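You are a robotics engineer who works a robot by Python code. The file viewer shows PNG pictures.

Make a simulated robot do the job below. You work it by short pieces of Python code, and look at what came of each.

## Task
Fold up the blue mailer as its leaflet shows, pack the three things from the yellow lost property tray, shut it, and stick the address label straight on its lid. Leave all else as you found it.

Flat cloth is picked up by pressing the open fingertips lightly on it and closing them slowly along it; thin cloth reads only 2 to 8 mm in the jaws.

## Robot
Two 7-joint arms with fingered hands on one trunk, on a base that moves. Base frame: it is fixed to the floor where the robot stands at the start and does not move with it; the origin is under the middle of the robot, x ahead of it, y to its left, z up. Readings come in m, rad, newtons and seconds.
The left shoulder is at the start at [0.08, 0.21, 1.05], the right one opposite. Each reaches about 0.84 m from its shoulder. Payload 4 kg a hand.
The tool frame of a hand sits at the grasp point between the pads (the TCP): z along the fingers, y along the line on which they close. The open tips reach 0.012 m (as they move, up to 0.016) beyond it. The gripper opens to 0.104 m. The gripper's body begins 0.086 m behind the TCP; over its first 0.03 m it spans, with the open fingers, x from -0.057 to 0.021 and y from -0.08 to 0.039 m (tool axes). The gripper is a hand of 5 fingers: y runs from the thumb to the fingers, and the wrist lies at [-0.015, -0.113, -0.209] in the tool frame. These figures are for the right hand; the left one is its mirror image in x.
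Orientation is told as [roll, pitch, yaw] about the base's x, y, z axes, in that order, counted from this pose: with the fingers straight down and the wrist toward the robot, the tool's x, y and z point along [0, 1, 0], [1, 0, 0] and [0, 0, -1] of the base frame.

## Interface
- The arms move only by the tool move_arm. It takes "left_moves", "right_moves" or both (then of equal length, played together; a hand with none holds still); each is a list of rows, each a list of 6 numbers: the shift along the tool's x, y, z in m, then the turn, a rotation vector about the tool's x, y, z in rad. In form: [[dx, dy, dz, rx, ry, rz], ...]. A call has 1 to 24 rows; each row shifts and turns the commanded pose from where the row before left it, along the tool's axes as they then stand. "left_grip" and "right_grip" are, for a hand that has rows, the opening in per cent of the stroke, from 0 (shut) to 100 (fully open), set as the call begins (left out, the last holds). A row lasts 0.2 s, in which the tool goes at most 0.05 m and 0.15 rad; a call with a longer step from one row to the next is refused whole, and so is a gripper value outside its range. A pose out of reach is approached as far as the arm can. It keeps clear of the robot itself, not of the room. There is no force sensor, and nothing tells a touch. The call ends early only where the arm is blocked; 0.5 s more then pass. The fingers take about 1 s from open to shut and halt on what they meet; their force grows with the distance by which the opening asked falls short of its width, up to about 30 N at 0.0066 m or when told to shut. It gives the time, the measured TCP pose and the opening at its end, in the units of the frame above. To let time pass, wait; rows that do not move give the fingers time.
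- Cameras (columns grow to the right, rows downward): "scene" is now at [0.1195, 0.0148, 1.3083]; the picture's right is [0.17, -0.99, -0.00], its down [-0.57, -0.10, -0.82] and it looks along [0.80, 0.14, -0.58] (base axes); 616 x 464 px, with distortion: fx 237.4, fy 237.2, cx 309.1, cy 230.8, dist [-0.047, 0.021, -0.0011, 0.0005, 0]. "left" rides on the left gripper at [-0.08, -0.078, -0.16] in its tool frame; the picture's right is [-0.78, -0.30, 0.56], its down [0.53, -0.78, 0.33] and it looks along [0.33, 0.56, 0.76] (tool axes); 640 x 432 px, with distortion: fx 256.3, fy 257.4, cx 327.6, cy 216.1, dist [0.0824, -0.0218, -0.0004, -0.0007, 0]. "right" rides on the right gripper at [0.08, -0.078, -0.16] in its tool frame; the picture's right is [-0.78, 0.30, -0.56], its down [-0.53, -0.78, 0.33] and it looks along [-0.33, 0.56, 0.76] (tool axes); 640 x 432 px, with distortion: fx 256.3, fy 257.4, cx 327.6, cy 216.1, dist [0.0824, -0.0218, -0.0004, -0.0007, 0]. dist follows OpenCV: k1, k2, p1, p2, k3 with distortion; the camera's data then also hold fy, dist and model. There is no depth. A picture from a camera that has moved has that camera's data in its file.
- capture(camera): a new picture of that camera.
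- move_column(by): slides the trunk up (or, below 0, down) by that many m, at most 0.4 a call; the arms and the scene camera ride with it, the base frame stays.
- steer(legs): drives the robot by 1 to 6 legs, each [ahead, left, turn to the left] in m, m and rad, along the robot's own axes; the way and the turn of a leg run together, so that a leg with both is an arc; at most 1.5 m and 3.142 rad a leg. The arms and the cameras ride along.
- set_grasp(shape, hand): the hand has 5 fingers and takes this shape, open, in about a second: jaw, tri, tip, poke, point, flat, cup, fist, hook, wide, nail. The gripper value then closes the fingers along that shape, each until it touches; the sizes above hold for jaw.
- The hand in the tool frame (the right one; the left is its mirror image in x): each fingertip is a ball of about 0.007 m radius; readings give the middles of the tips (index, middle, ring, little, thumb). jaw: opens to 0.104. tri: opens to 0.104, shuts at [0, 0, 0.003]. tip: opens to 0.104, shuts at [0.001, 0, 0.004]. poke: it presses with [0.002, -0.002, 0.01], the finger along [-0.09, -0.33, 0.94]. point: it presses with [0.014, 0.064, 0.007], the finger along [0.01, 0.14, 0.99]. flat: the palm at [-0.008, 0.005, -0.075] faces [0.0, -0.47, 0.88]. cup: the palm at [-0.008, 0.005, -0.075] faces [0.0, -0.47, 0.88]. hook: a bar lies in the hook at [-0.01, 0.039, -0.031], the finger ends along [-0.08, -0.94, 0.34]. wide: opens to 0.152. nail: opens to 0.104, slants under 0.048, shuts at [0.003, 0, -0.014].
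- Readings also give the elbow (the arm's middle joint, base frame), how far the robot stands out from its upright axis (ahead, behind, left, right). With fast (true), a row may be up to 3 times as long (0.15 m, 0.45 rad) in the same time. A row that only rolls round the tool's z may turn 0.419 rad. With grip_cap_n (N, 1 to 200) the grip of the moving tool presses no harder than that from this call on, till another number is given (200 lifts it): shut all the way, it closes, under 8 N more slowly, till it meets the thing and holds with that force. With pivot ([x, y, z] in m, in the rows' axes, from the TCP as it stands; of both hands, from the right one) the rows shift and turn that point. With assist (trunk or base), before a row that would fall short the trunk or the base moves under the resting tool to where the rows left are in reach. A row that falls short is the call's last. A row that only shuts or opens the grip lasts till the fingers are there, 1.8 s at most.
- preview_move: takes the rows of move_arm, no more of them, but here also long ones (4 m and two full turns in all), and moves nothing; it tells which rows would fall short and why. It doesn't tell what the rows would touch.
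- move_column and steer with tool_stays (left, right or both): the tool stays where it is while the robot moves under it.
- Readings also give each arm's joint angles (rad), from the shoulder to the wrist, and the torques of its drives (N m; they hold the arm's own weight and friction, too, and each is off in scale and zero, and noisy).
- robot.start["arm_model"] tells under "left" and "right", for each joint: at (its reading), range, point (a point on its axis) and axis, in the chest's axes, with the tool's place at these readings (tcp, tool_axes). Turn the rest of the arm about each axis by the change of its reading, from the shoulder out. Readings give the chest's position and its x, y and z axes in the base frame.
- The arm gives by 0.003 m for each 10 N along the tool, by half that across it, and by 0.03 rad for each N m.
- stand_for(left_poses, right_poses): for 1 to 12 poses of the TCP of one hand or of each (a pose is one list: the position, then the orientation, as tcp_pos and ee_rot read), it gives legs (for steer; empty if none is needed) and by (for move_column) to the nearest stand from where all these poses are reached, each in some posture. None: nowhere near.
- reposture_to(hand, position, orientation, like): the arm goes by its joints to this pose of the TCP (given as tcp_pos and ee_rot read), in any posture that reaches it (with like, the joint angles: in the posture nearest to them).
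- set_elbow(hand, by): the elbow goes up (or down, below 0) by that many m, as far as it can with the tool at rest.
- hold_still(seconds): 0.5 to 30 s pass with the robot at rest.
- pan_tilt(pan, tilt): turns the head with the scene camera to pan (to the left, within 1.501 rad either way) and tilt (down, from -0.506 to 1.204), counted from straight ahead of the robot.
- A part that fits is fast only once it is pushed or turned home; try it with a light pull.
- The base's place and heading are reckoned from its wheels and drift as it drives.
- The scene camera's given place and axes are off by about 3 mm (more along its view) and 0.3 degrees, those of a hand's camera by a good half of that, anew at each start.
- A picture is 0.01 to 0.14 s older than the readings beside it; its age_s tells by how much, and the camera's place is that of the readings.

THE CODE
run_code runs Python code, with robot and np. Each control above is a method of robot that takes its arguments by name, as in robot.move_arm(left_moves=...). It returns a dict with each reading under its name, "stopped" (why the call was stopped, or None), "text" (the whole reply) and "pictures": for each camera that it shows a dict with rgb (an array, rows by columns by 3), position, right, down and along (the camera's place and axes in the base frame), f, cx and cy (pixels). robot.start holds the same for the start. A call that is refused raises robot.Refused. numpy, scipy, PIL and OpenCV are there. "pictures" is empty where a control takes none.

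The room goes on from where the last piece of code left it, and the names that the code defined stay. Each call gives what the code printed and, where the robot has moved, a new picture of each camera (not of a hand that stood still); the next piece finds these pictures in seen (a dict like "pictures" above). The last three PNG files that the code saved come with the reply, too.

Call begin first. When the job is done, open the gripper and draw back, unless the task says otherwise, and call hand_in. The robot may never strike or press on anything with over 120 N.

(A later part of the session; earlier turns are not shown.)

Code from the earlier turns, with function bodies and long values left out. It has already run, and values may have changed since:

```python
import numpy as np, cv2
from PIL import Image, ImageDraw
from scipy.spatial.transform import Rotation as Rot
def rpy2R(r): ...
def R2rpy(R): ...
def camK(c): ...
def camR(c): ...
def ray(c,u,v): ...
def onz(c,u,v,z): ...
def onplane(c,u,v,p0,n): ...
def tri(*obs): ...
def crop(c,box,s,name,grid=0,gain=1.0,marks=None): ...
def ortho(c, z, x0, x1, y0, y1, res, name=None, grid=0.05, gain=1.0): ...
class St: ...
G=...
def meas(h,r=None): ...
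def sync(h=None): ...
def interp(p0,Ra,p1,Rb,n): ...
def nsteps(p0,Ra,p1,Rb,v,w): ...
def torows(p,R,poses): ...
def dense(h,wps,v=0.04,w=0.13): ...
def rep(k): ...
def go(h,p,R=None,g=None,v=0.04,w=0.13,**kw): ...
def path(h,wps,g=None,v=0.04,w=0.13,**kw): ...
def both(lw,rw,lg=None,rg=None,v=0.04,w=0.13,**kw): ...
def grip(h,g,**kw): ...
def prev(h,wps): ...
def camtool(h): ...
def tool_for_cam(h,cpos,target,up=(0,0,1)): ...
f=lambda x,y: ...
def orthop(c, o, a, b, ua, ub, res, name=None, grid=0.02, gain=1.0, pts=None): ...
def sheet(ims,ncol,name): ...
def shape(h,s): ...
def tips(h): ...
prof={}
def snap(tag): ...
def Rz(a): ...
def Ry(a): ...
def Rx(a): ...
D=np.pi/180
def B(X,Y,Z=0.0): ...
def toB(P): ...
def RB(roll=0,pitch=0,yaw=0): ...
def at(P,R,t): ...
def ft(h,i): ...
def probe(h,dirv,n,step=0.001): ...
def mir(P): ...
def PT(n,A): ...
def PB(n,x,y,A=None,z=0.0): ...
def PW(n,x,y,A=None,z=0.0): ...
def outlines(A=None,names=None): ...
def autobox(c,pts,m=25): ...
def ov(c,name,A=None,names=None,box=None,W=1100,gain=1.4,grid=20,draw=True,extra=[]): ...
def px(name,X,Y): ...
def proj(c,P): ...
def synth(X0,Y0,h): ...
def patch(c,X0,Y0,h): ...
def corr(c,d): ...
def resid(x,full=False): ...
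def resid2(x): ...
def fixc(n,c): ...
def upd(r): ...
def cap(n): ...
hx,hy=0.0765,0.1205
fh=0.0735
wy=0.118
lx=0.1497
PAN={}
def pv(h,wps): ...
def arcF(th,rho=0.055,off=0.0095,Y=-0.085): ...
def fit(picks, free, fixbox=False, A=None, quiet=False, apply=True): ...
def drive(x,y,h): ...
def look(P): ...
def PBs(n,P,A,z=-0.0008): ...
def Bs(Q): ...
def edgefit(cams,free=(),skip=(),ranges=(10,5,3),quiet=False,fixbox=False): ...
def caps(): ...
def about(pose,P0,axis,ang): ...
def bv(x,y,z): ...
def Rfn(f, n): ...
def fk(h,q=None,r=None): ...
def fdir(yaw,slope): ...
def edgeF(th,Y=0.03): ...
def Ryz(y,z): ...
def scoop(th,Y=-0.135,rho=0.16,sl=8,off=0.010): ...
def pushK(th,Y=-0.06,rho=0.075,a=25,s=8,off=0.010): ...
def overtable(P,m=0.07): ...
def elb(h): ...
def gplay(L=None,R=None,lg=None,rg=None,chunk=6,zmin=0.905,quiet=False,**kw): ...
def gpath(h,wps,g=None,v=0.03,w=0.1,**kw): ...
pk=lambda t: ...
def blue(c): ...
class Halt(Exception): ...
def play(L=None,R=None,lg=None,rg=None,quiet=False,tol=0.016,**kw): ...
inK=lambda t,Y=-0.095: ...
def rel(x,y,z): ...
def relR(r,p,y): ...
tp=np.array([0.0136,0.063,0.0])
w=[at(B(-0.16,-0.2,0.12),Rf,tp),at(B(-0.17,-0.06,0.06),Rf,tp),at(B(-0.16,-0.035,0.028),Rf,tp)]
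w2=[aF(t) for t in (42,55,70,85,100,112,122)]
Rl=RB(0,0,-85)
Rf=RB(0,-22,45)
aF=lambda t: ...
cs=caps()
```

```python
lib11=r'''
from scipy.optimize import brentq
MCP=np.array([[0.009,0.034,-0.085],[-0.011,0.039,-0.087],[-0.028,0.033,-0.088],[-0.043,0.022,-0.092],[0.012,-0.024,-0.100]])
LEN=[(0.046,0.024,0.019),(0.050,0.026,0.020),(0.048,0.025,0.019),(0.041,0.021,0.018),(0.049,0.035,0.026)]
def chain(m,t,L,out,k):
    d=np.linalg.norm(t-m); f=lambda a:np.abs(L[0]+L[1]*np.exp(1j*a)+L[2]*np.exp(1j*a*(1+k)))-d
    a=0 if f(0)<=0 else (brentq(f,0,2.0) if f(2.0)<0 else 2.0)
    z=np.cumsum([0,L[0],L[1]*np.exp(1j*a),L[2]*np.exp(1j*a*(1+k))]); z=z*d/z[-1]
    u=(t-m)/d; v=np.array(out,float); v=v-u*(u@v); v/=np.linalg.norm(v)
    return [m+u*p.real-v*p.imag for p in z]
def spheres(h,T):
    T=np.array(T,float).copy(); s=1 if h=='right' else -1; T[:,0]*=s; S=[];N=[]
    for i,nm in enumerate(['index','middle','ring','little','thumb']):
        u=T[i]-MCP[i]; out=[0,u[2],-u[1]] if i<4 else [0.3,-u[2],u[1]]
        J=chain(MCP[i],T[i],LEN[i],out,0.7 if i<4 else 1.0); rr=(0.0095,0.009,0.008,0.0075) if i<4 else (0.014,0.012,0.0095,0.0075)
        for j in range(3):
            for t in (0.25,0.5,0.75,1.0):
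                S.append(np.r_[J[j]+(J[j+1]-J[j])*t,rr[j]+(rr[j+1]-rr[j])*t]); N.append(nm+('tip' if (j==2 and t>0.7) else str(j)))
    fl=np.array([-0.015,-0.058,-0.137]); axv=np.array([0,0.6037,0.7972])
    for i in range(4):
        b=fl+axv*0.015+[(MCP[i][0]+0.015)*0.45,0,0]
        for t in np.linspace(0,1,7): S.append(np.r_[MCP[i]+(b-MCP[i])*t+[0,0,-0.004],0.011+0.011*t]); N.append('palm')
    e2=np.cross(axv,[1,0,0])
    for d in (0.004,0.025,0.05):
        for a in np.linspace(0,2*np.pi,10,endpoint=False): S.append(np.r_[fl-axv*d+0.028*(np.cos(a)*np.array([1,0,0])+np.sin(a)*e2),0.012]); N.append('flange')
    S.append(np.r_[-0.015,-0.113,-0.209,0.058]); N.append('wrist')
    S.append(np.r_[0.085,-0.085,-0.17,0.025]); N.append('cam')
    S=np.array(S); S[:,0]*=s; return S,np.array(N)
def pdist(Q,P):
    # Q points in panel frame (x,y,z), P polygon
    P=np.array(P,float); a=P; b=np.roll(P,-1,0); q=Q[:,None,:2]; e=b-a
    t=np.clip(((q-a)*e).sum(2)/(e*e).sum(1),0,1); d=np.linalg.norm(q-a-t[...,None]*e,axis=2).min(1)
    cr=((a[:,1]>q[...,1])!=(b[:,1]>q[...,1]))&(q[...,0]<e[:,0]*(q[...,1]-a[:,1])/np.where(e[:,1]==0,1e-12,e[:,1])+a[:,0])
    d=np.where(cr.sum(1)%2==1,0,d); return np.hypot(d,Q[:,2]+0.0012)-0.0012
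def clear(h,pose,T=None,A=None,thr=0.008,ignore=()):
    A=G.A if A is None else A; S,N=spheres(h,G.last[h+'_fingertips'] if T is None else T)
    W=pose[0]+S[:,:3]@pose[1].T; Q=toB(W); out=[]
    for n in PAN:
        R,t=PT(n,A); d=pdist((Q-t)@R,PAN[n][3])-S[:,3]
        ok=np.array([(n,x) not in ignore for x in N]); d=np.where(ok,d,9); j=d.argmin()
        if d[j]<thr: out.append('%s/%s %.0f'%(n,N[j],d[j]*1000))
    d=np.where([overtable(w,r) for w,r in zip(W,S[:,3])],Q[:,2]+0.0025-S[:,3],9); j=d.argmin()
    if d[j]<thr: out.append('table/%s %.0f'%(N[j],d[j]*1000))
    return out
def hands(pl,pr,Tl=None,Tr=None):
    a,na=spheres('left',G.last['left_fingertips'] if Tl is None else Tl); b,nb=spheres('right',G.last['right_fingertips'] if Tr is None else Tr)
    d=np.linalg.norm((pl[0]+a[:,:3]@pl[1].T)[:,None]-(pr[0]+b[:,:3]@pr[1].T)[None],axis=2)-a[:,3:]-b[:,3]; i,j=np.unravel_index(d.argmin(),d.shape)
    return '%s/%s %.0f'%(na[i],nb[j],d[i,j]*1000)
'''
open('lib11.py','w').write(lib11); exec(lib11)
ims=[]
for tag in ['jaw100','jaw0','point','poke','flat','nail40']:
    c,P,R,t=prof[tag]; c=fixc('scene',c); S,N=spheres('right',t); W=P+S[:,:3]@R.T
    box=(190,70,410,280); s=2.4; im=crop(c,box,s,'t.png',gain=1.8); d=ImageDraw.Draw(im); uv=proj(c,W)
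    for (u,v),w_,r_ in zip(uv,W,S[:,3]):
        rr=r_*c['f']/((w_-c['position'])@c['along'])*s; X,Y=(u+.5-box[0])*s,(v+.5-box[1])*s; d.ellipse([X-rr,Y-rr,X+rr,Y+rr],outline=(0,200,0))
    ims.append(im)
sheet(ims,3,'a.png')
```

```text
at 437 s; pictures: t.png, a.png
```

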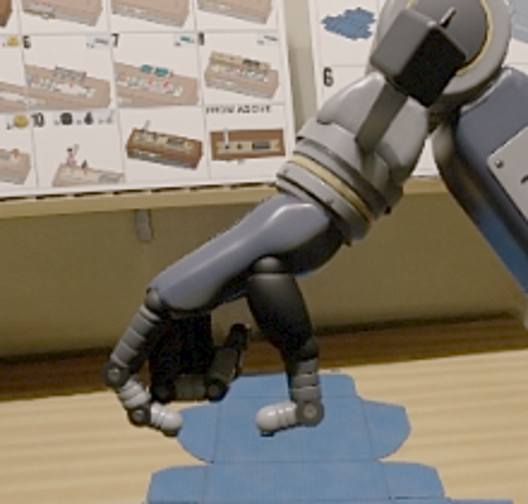

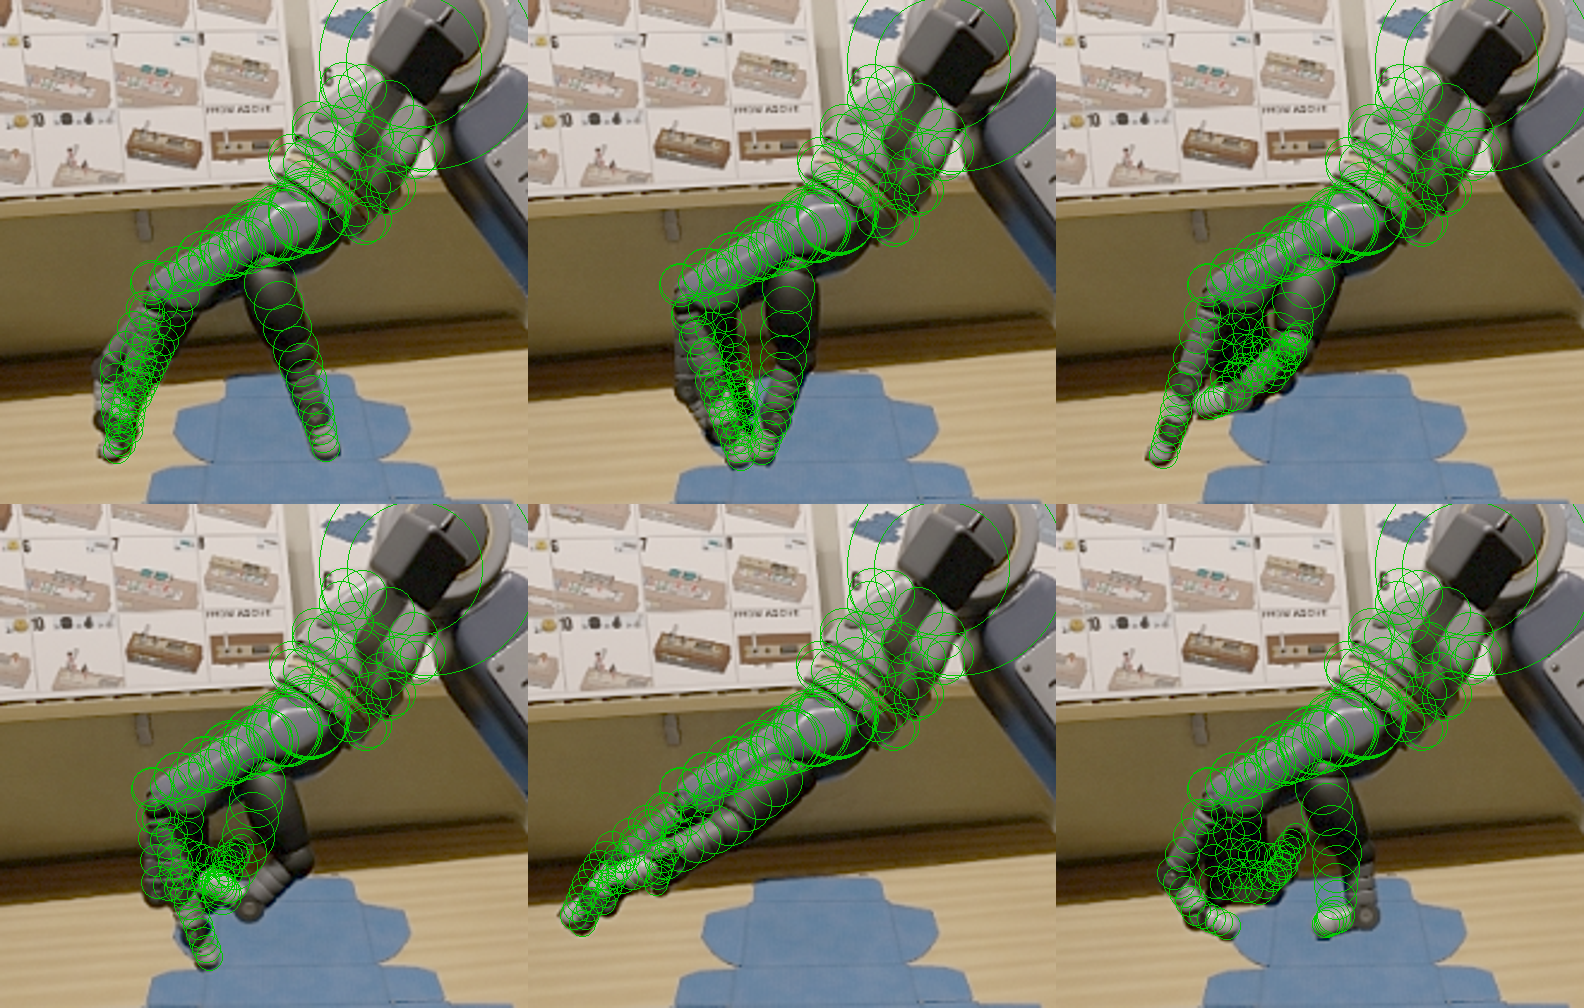

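```python
lib11=lib11.replace("u=T[i]-MCP[i]; out","u=T[i]-MCP[i]; u=u/np.linalg.norm(u); out").replace("[(0.046,0.024,0.019),(0.050,0.026,0.020),(0.048,0.025,0.019),(0.041,0.021,0.018),(0.049,0.035,0.026)]","[(0.048,0.026,0.021),(0.052,0.028,0.022),(0.049,0.027,0.021),(0.042,0.022,0.019),(0.049,0.035,0.026)]").replace("[0.3,-u[2],u[1]]","[0.15,-u[2],u[1]]")
open('lib11.py','w').write(lib11); exec(lib11)
G.A.update(F=94,K=88.5,lid=-1,dR=0,dL=0)
TP={'right':prof['point'][3].copy()}; TP['right'][0]=[0.0136,0.063,0.0]; TP['left']=TP['right']*[-1,1,1]
def earpose(name,phi,rpy,rho=0.055,Z=0.035,off=0.0095):
    s=1 if name[2]=='L' else -1; sx=-1 if name[1]=='F' else 1; h='left' if s==1 else 'right'
    t=phi*D; d=np.array([-sx*np.sin(t),s*np.cos(t)]); o=np.array([sx*np.cos(t),s*np.sin(t)])
    P=np.array([sx*hx,s*wy])+rho*d+off*o
    return at(B(P[0],P[1],Z),RB(-s*rpy[0],rpy[1],-s*rpy[2]),TP[h][0])
planF=[(0,(0,-25,35)),(20,(0,-25,40)),(45,(0,-25,55)),(70,(0,-25,70)),(90,(0,-25,85)),(110,(0,-25,90)),(130,(0,-25,95))]
planK=[(0,(0,-25,95)),(20,(0,-25,90)),(45,(0,-25,85)),(70,(0,-25,75)),(90,(0,-25,70)),(110,(0,-25,65)),(130,(0,-25,60))]
for nm,pl in(('eFR',planF),('eKR',planK)):
    for phi,rpy in pl:
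        A=dict(G.A); A[nm]=phi
        if nm=='eKR': A['eFR']=95
        print(nm,phi,clear('right',earpose(nm,phi,rpy),TP['right'],A,ignore=[(nm,'indextip')]))
    print(pv('right',[earpose(nm,phi,rpy) for phi,rpy in pl]))
```

```text
eFR 0 ['eFR/index2 4']
eFR 20 ['eFR/index2 5']
eFR 45 ['eFR/index2 4']
eFR 70 ['eFR/index2 3']
eFR 90 ['eFR/index2 2']
eFR 110 ['eFR/index2 1']
eFR 130 ['eFR/index2 -0']
every row is in reach
eKR 0 ['eKR/index2 -1']
eKR 20 ['eKR/index2 -0']
eKR 45 ['eKR/index2 1']
eKR 70 ['eKR/index2 2']
eKR 90 ['eKR/index2 2']
eKR 110 ['eKR/index2 3']
eKR 130 ['eKR/index2 3', 'eFR/thumbtip 1']
right hand would fall short: row 1, 2 (row 1: joint 4 at its end (1 is at the shoulder); short by 0.039 m and 0.122 rad; another posture of the arm reaches the last pose; with assist the robot looks for a place from which the rows
at 439 s; pictures: scene
```

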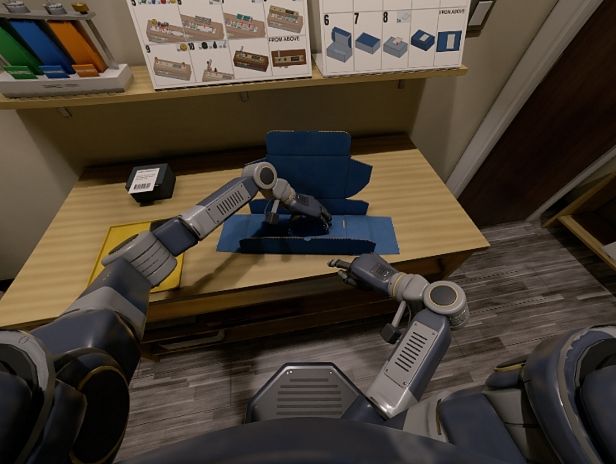

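```python
gpath('right',[(G.cmd['right'][0]+[0.0,-0.18,0.12],None)],quiet=True)
go('left',G.cmd['left'][0]+[0,0,0.10],v=0.02,quiet=True)
r=upd(robot.steer(legs=[[0.06,0.01,0.0]],tool_stays='both')); sync(); print(r['robot x, y, heading']); look(B(0,0,0.08))
cs=caps(); edgefit(cs,['K','lid'],skip=('F','eFL','eFR','base','SL','SR'),ranges=(10,5,3))
Rl=RB(0,0,-85)
go('left',B(0.0,0.03,0.025),Rl,g=100,quiet=True); go('left',B(0.0,0.03,0.004),v=0.006)
planK[0]=(0,(0,-25,88)); planK[1]=(20,(0,-25,85))
wK=[earpose('eKR',0,planK[0][1],off=0.025)]+[earpose('eKR',phi,rpy) for phi,rpy in planK]
pre=(wK[0][0]+bv(0,-0.05,0.02),wK[0][1])
print(pv('right',[pre]+wK)); print(clear('right',pre,TP['right']),clear('right',wK[0],TP['right']),hands(G.cmd['left'],wK[-1]))
cs=caps(); ov(cs[0],'b.png',grid=0,W=900);
```

```text
[0.2652, -0.0729, 0.026]
box [ 0.7446 -0.0773 -0.0054] {'K': (89.7, 0), 'lid': (-3.2, 7)} n 326 med res 0.45
left at [ 0.745  -0.0474  0.7932] rpy [ 0.007 -0.02  -1.482] err [ 0.0002 -0.0001  0.0062] rot err 0.022 gap 0.0989
right hand would fall short: row 1 (row 1: joint 4 at its end (1 is at the shoulder); short by 0.007 m and 0.017 rad; another posture of the arm reaches the last pose; with assist the robot looks for a place from which the rows ar
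[] [] middle1/indextip 38
b.png box (186, 102, 428, 282) scale 3.719
at 452 s; pictures: scene, right, left, b.png
```

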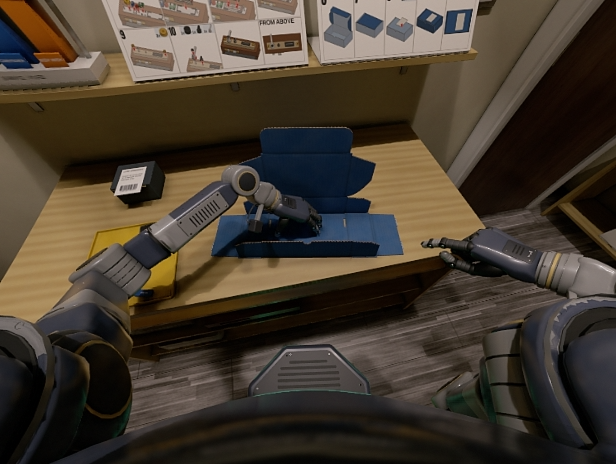

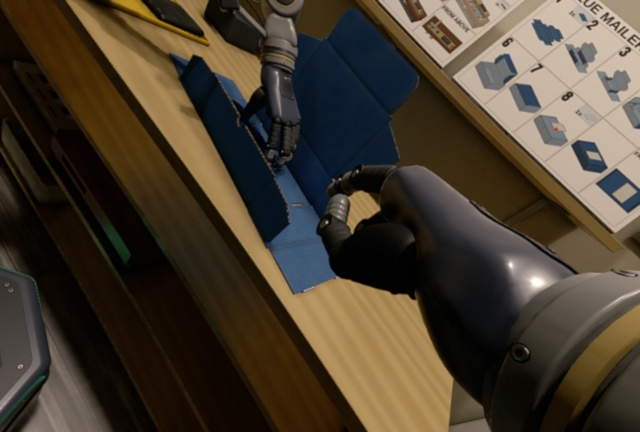

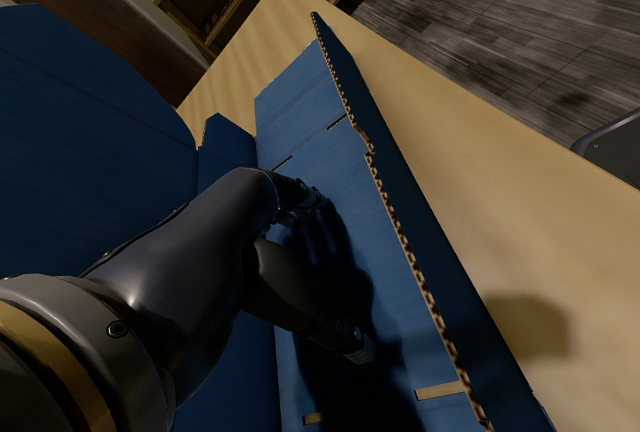

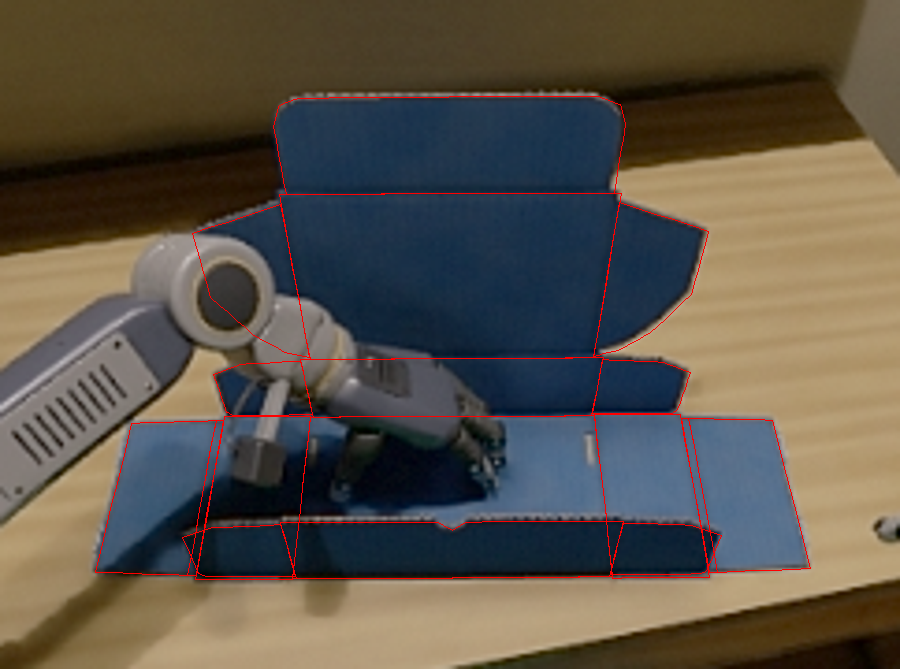

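```python
planK=[(0,(0,-22,82)),(20,(0,-22,82)),(45,(0,-25,82)),(70,(0,-25,75)),(90,(0,-25,70)),(110,(0,-25,65)),(130,(0,-25,60))]
w0=earpose('eKR',0,planK[0][1],off=0.024); pre=(w0[0]+bv(0,-0.045,0.01),w0[1])
wK=[earpose('eKR',phi,rpy,Z=0.03) for phi,rpy in planK]
print(clear('right',w0,TP['right']))
gpath('right',[(pre[0]+bv(-0.08,-0.03,0.05),RB(0,-22,70)),pre,w0])
gpath('right',wK[:3],v=0.008); c1=cap('scene'); G.A['eKR']=45; ov(c1,'a.png',grid=0,W=800)
gpath('right',wK[3:],v=0.008); upd(robot.hold_still(seconds=5)); G.A['eKR']=128; ov(cap('left'),'b.png',grid=0,W=800,box=(120,0,480,300))
gpath('right',[wK[5],wK[4],wK[3],(wK[3][0]+bv(0,-0.04,0.03),None)],v=0.015)
G.A['eKR']=95; cs=caps(); ov(cs[1],'c.png',grid=0,W=900,box=(120,0,480,300));
```

```text
[]
right at [ 0.8481 -0.3092  0.7936] rpy [ 0.    -0.385  1.428] err [-0.0011  0.0014 -0.0008] rot err 0.002 gap 0.0962
  elbow [0.5404, -0.4365, 0.973]
right at [ 0.7914 -0.2994  0.7864] rpy [ 0.001 -0.437  1.425] err [-0.0018  0.0002  0.    ] rot err 0.001 gap 0.0001
  elbow [0.4798, -0.4382, 0.9278]
a.png box (185, 102, 428, 282) scale 3.292
right at [ 0.7541 -0.2235  0.7876] rpy [ 0.    -0.434  1.042] err [-0.0012  0.0001  0.0012] rot err 0.002 gap 0.0
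  elbow [0.3782, -0.3644, 0.865]
b.png box (120, 0, 480, 300) scale 2.133
right at [ 0.7691 -0.3218  0.817 ] rpy [ 0.003 -0.438  1.304] err [-0.0006  0.0001  0.0006] rot err 0.004 gap 0.0959
  elbow [0.4425, -0.4432, 0.9098]
c.png box (120, 0, 480, 300) scale 2.400
at 474 s; pictures: scene, right, left, a.png, b.png, c.png
```

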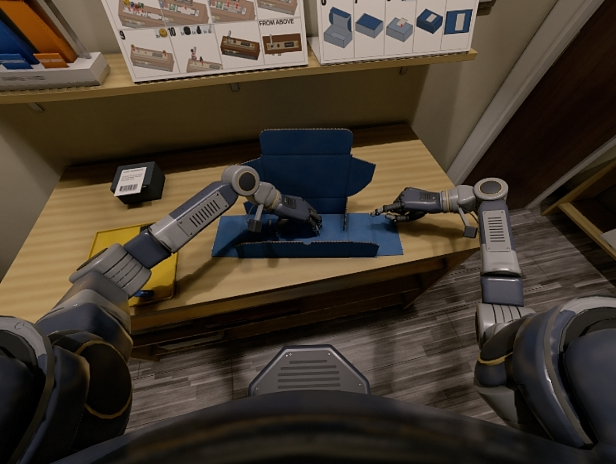

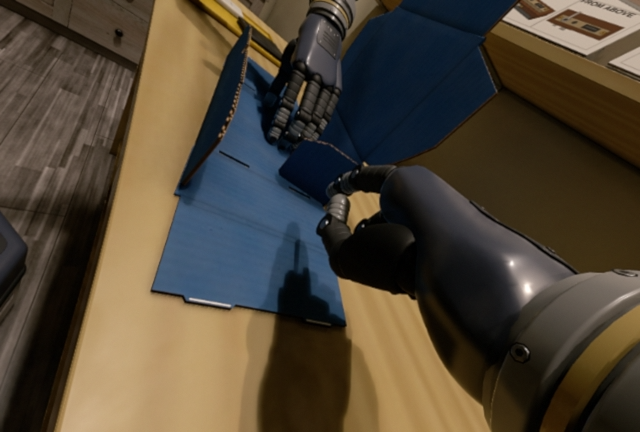

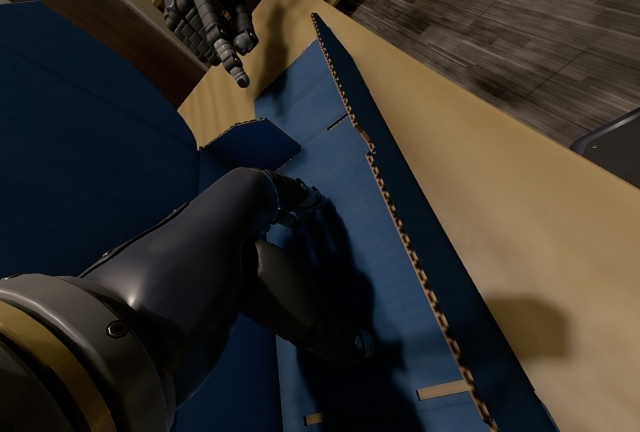

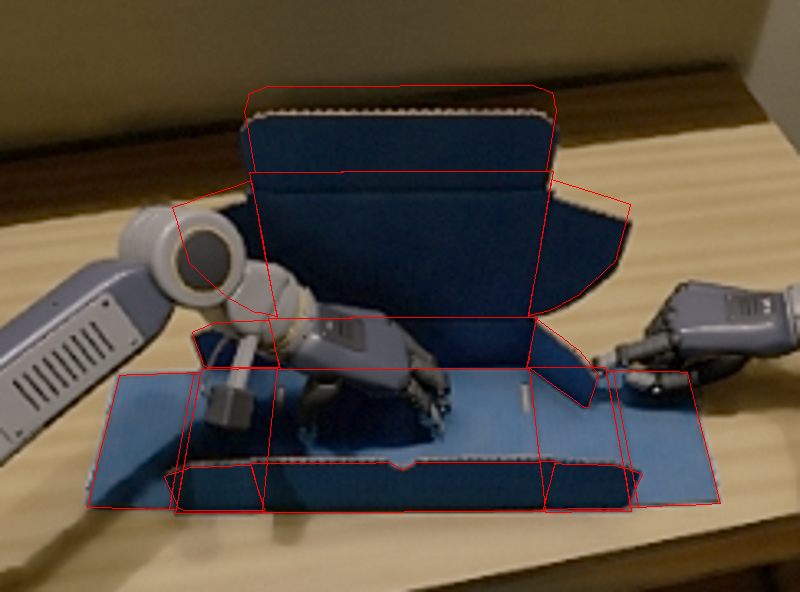

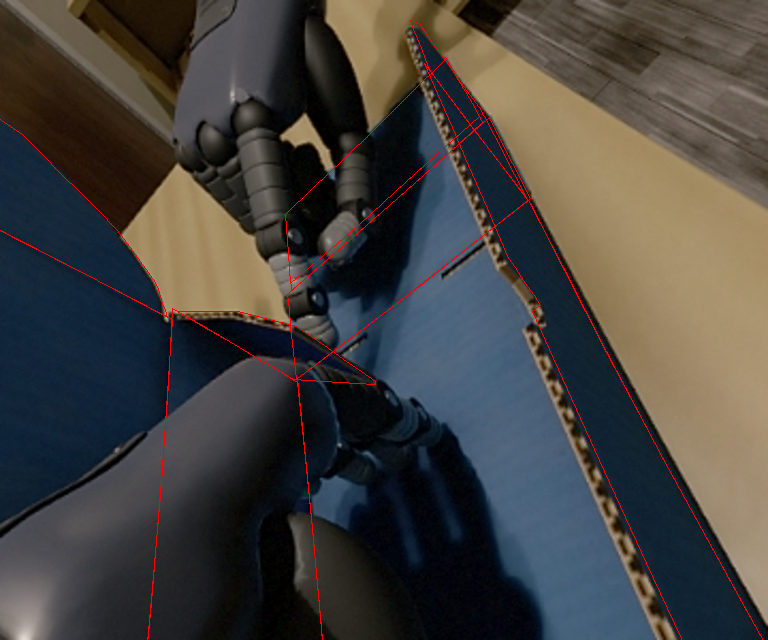

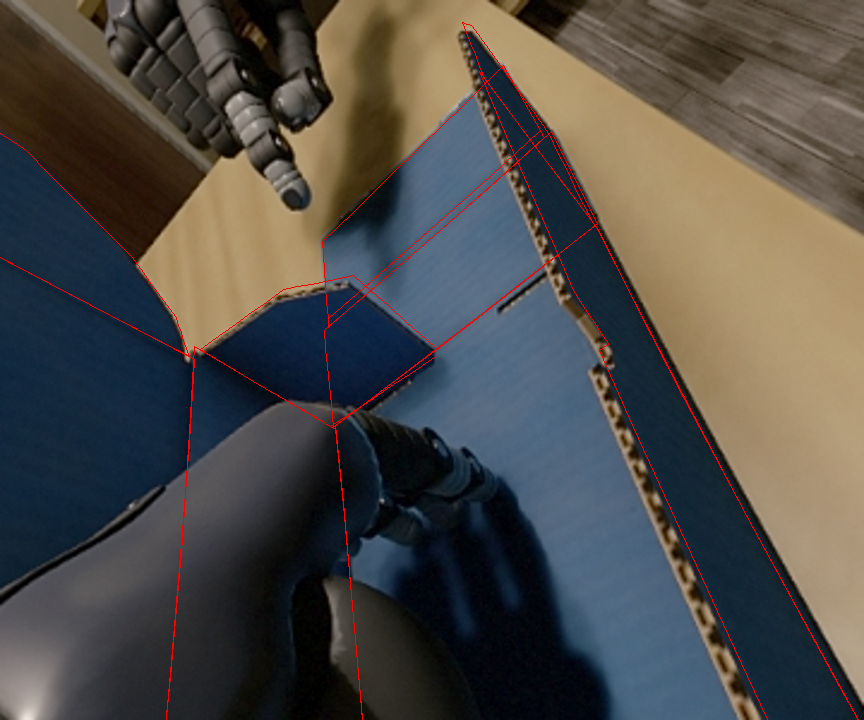

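```python
G.A['eKR']=98
planF=[(0,(0,-25,45)),(20,(0,-25,45)),(45,(0,-25,55)),(70,(0,-25,70)),(90,(0,-25,80)),(110,(0,-25,85)),(126,(0,-25,88))]
for phi,rpy in planF:
    A=dict(G.A); A['eFR']=phi; print(phi,clear('right',earpose('eFR',phi,rpy,Z=0.03),TP['right'],A,ignore=[('eFR','indextip'),('eFR','index2')]))
w0=earpose('eFR',0,planF[0][1],off=0.03)
wF=[earpose('eFR',phi,rpy,Z=0.03) for phi,rpy in planF]
p,R=G.cmd['right']
w=[(p+bv(0,-0.06,0.04),R),(w0[0]+bv(-0.01,-0.07,0.06),w0[1]),(w0[0]+bv(-0.01,-0.03,0.0),w0[1]),w0]
print([clear('right',q,TP['right']) for q in dense('right',w)]); print(pv('right',w+wF))
```

```text
0 ['eFR/index1 6']
20 ['eFR/index1 7']
45 ['eFR/index1 7']
70 ['eFR/index1 6']
90 ['eFR/index1 5']
110 ['eFR/index1 3']
126 ['eFR/index1 2']
[[], [], [], [], [], [], [], [], [], []]
every row is in reach
at 476 s; pictures: scene
```

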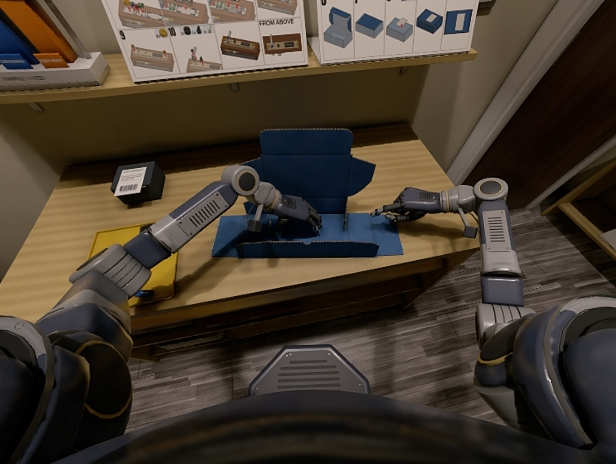

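```python
gpath('right',w)
gpath('right',wF[:3],v=0.008); G.A['eFR']=45; ov(cap('left'),'a.png',grid=0,W=700,box=(180,0,480,250))
gpath('right',wF[3:],v=0.008); upd(robot.hold_still(seconds=5)); G.A['eFR']=125; ov(cap('left'),'b.png',grid=0,W=700,box=(180,0,480,250))
gpath('right',[wF[5],wF[4],wF[3],(wF[3][0]+bv(0,-0.04,0.03),None)],v=0.015)
G.A['eFR']=95; G.A['F']=92; cs=caps(); ov(cs[1],'c.png',grid=0,W=900,box=(180,0,480,250));
```

```text
right at [ 0.6062 -0.3011  0.7942] rpy [ 0.003 -0.434  0.783] err [ 0.0001 -0.0015  0.0028] rot err 0.006 gap 0.0959
  elbow [0.3287, -0.1972, 0.8651]
right at [ 0.6746 -0.2974  0.7875] rpy [-0.001 -0.446  0.963] err [-0.0029 -0.0022  0.0011] rot err 0.013 gap 0.096
  elbow [0.3428, -0.294, 0.8517]
a.png box (180, 0, 480, 250) scale 2.240
right at [ 0.7304 -0.2319  0.7886] rpy [-0.002 -0.447  1.523] err [ 0.0014 -0.0038  0.0022] rot err 0.014 gap 0.0
  elbow [0.4373, -0.4008, 0.8827]
b.png box (180, 0, 480, 250) scale 2.240
right at [ 0.708  -0.3213  0.8168] rpy [-0.001 -0.44   1.223] err [-0.0005 -0.0001  0.0004] rot err 0.007 gap 0.096
  elbow [0.3918, -0.397, 0.8741]
c.png box (180, 0, 480, 250) scale 2.880
at 501 s; pictures: scene, right, a.png, b.png, c.png
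```

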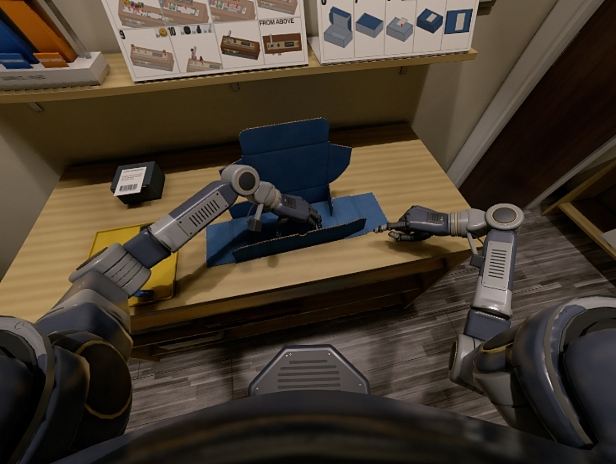

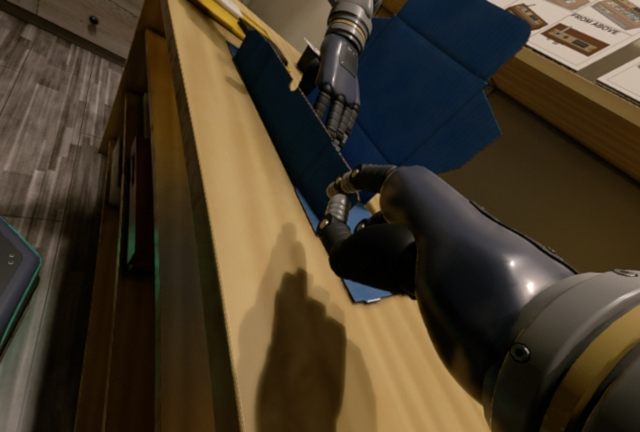

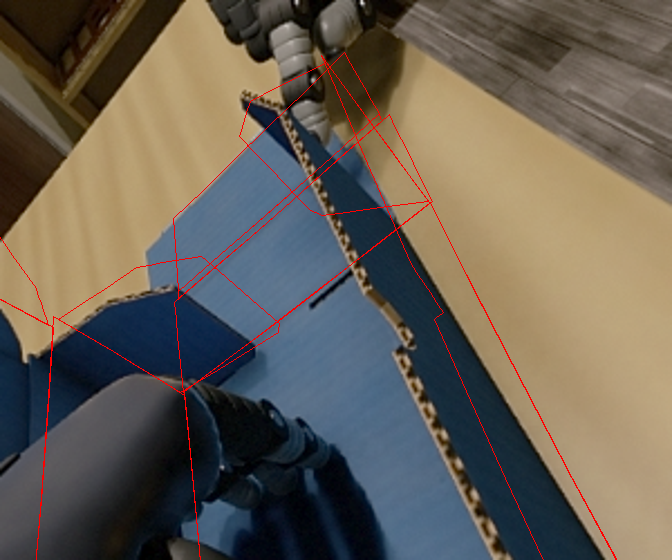

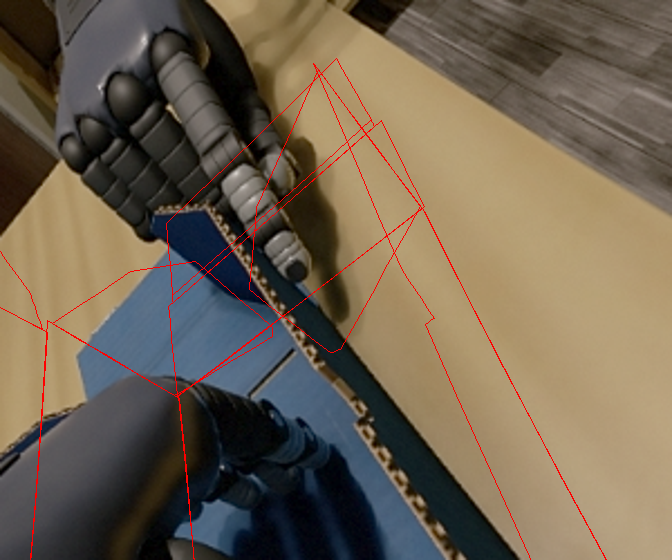

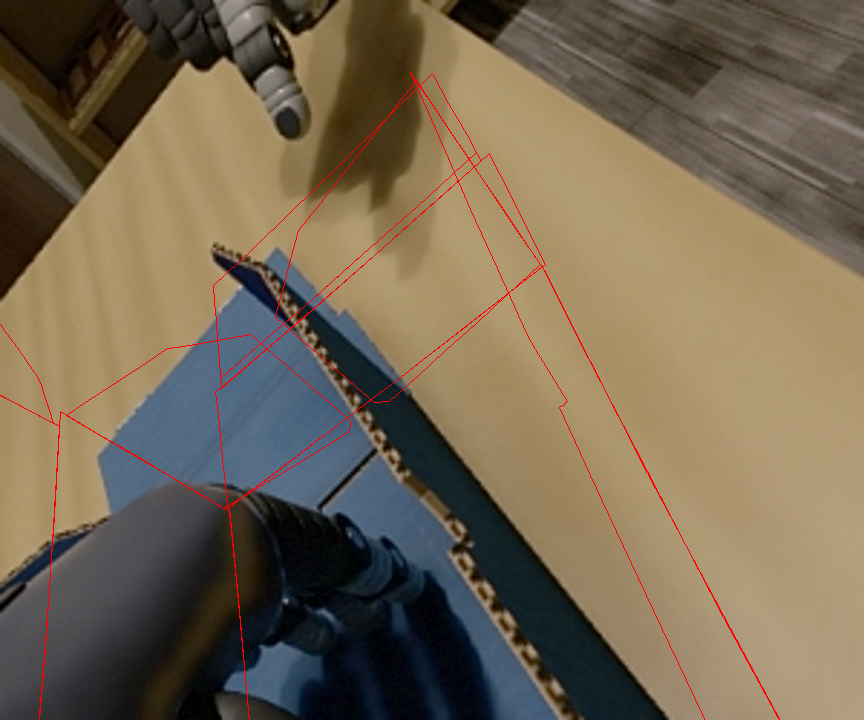

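```python
go('left',G.cmd['left'][0]+[0,0,0.012],v=0.006,quiet=True)
cs=caps(); G.A['eFR']=20; ov(cs[0],'a.png',grid=0,W=1100,draw=False,box=(190,100,420,290)); ov(cs[1],'b.png',grid=0,W=1000,draw=False,box=(100,0,560,432));
```

```text
a.png box (190, 100, 420, 290) scale 4.632
b.png box (100, 0, 560, 432) scale 1.852
at 505 s; pictures: scene, left, a.png, b.png
```

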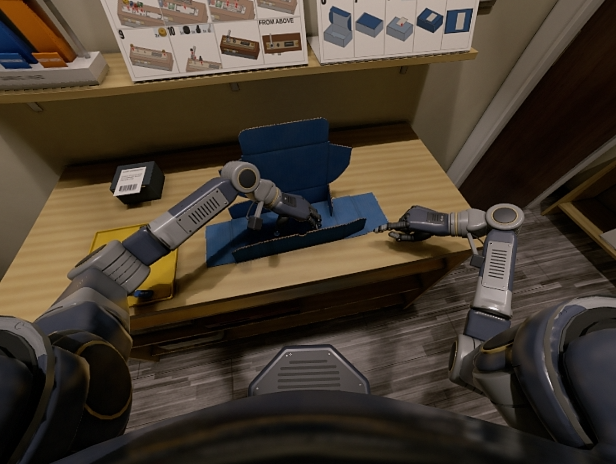

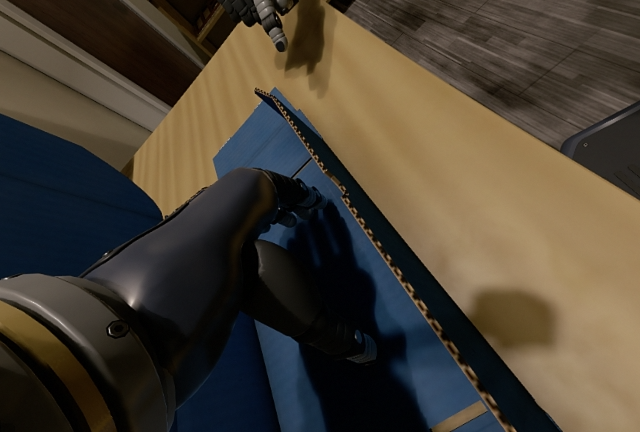

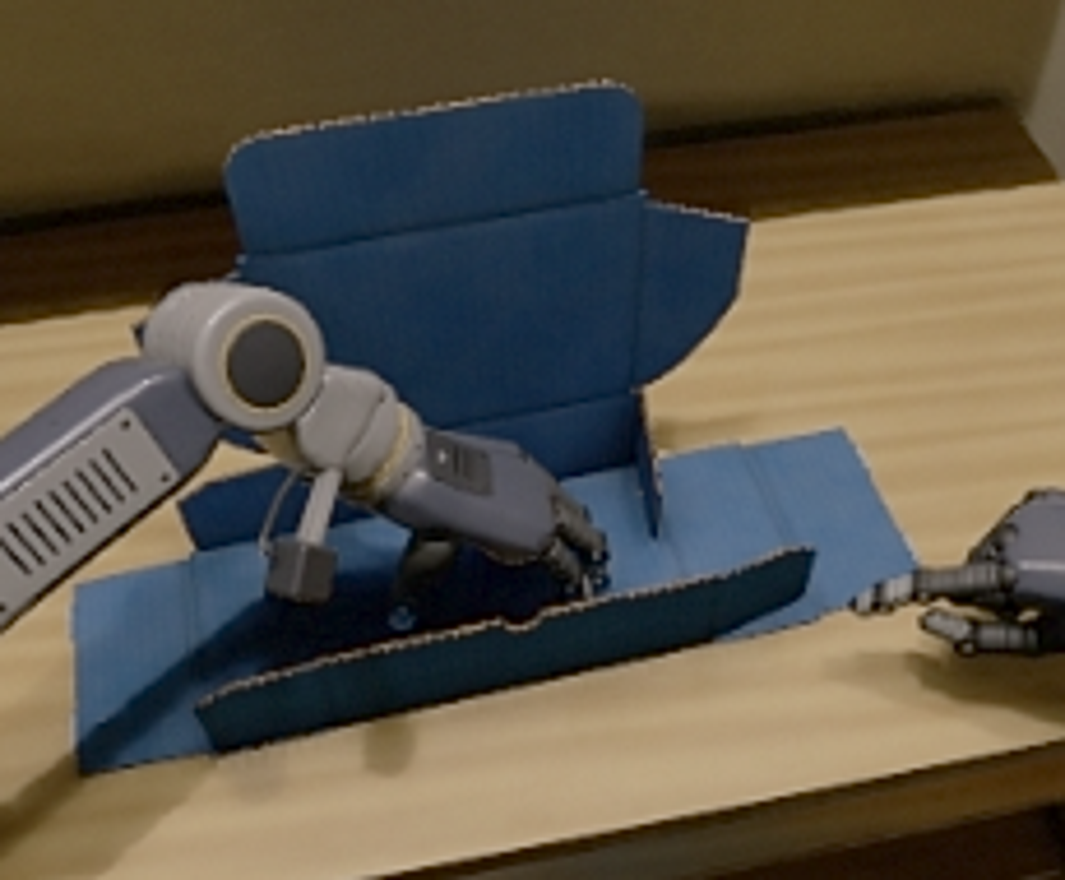

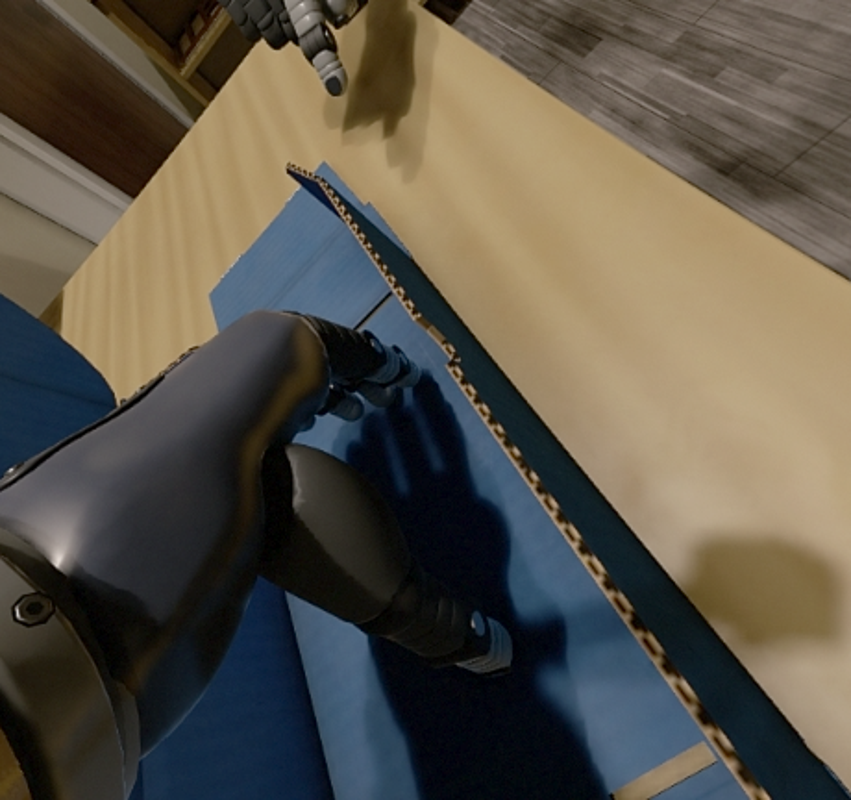

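```python
G.box=[0.77,-0.06,0.28]; G.A.update(F=97,eFR=20)
fit([('IL',-0.071,0.272,px('a.png',80,774)),('IL',0.071,0.272,px('a.png',77,585)),('IR',0.071,-0.272,px('a.png',841,427)),('IR',0.071,-0.272,px('b.png',210,296)),('IR',-0.071,-0.272,px('b.png',324,162)),
('eFL',-0.132,0.19,px('a.png',195,709)),('eFR',-0.132,-0.19,px('a.png',813,549)),('eFR',-0.132,-0.19,px('b.png',289,166)),('F',-hx-fh,0.01,px('b.png',450,366)),('F',-hx-fh,-0.01,px('b.png',416,316)),('dR',lx+0.12,-0.174,px('a.png',748,220)),('eKL',0.132,0.19,px('a.png',177,502))],['F','K','eFR'])
ov(cs[0],'a.png',grid=0,W=900); print(toB(tips('left')))
```

```text
box [ 0.7739 -0.0468  0.2344] {'F': 90.2, 'K': 90.3, 'eFR': 12.4} res px [-0.7 -0.  -0.7 -0.4  0.4  1.3  0.4  0.7  1.5  1.2 -1.2 -0.2  1.   0.8 -0.3  0.3 -1.8 -2.8  1.3  2.2  0.1  0.  -0.7 -0.3]
a.png box (180, 91, 414, 291) scale 3.600
[[-0.0427 -0.0504  0.0142]
 [-0.026  -0.0523  0.0139]
 [-0.0093 -0.0557  0.0171]
 [ 0.0049 -0.0534  0.037 ]
 [-0.0198  0.0658  0.016 ]]
at 505 s; pictures: a.png
```

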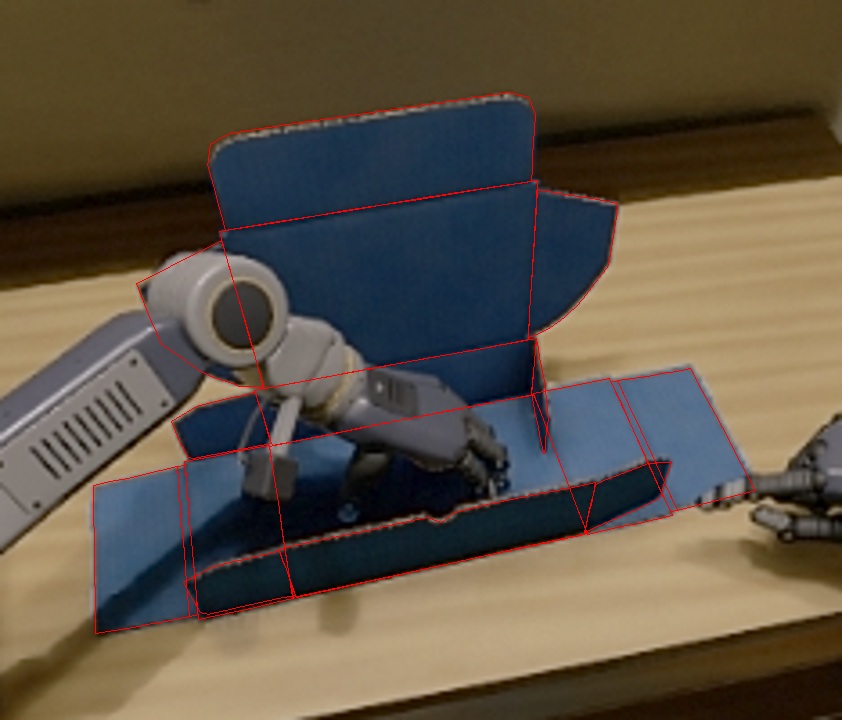

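```python
Rl=RB(0,0,-90)
for X in (-0.054,-0.058,-0.062):
    for roll in (0,5):
        Rl=Rot.from_rotvec(bv(0,-1,0)*roll*D).as_matrix()@RB(0,0,-90)
        S,N=spheres('left',G.last['left_fingertips']); Q=toB(B(X,0.02,0.01)+S[:,:3]@Rl.T); ok=Q[:,2]<0.076
        print(X,roll,[(n,round(float((Q[ok&(N==n),0]-S[ok&(N==n),3]).min()+hx)*1000)) for n in('indextip','index1','index0','thumbtip','thumb1','thumb0')])
print(G.last['left_fingertips'])
```

```text
-0.054 0 [('indextip', 9), ('index1', 7), ('index0', 5), ('thumbtip', 13), ('thumb1', 4), ('thumb0', 2)]
-0.054 5 [('indextip', 9), ('index1', 3), ('index0', 0), ('thumbtip', 12), ('thumb1', -1), ('thumb0', -3)]
-0.058 0 [('indextip', 5), ('index1', 3), ('index0', 1), ('thumbtip', 9), ('thumb1', 0), ('thumb0', -2)]
-0.058 5 [('indextip', 5), ('index1', -1), ('index0', -4), ('thumbtip', 8), ('thumb1', -5), ('thumb0', -7)]
-0.062 0 [('indextip', 1), ('index1', -1), ('index0', -3), ('thumbtip', 5), ('thumb1', -4), ('thumb0', -6)]
-0.062 5 [('indextip', 1), ('index1', -5), ('index0', -8), ('thumbtip', 4), ('thumb1', -9), ('thumb0', -11)]
[[-0.0057, 0.0594, 0.003], [0.0111, 0.0588, 0.0034], [0.0281, 0.0596, 0.0002], [0.0418, 0.0551, -0.0197], [-0.0007, -0.0589, 0.0014]]
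at 505 s; pictures: none, as the robot has not moved
```

```python
Rl=Rot.from_rotvec(bv(0,-1,0)*2*D).as_matrix()@RB(0,0,-91)
go('left',B(-0.04,0.012,0.018),Rl,g=100,v=0.01,quiet=True); go('left',B(-0.057,0.012,0.016),v=0.004,quiet=True); go('left',B(-0.057,0.012,0.004),v=0.006)
planF=[(10,(0,-25,45)),(25,(0,-25,45)),(45,(0,-25,55)),(60,(0,-25,62)),(75,(0,-25,70)),(90,(0,-25,75)),(110,(0,-25,78)),(126,(0,-25,80))]
w0=earpose('eFR',5,planF[0][1],off=0.025,Z=0.022,rho=0.06)
wF=[earpose('eFR',phi,rpy,Z=0.022,rho=0.06) for phi,rpy in planF]
print(toB(tips('right')[0]))
w=[(w0[0]+bv(-0.01,-0.03,0.02),w0[1]),w0]
print([clear('right',q,TP['right']) for q in dense('right',w)], hands(G.cmd['left'],wF[-1])); print(pv('right',w+wF))
gpath('right',w); gpath('right',wF[:4],v=0.006); G.A['eFR']=60; ov(cap('left'),'a.png',grid=0,W=900,box=(180,0,480,250)); ov(cap('scene'),'b.png',grid=0,W=900);
```

```text
left at [ 0.7161 -0.0495  0.7927] rpy [ 0.039 -0.015 -1.353] err [ 0.0004 -0.0011  0.0057] rot err 0.016 gap 0.096
[-0.1086 -0.1964  0.0597]
[[], [], []] ring1/indextip 25
every row is in reach
right at [ 0.7013 -0.2988  0.7801] rpy [-0.001 -0.437  1.019] err [-0.0026  0.0012  0.0017] rot err 0.002 gap 0.096
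  elbow [0.3543, -0.3323, 0.8551]
right at [ 0.7799 -0.263   0.7787] rpy [ 0.001 -0.436  1.321] err [-0.0006  0.0013  0.0003] rot err 0.005 gap 0.0959
  elbow [0.4504, -0.4142, 0.8962]
a.png box (180, 0, 480, 250) scale 2.880
b.png box (180, 91, 414, 291) scale 3.600
at 517 s; pictures: scene, right, left, a.png, b.png
```

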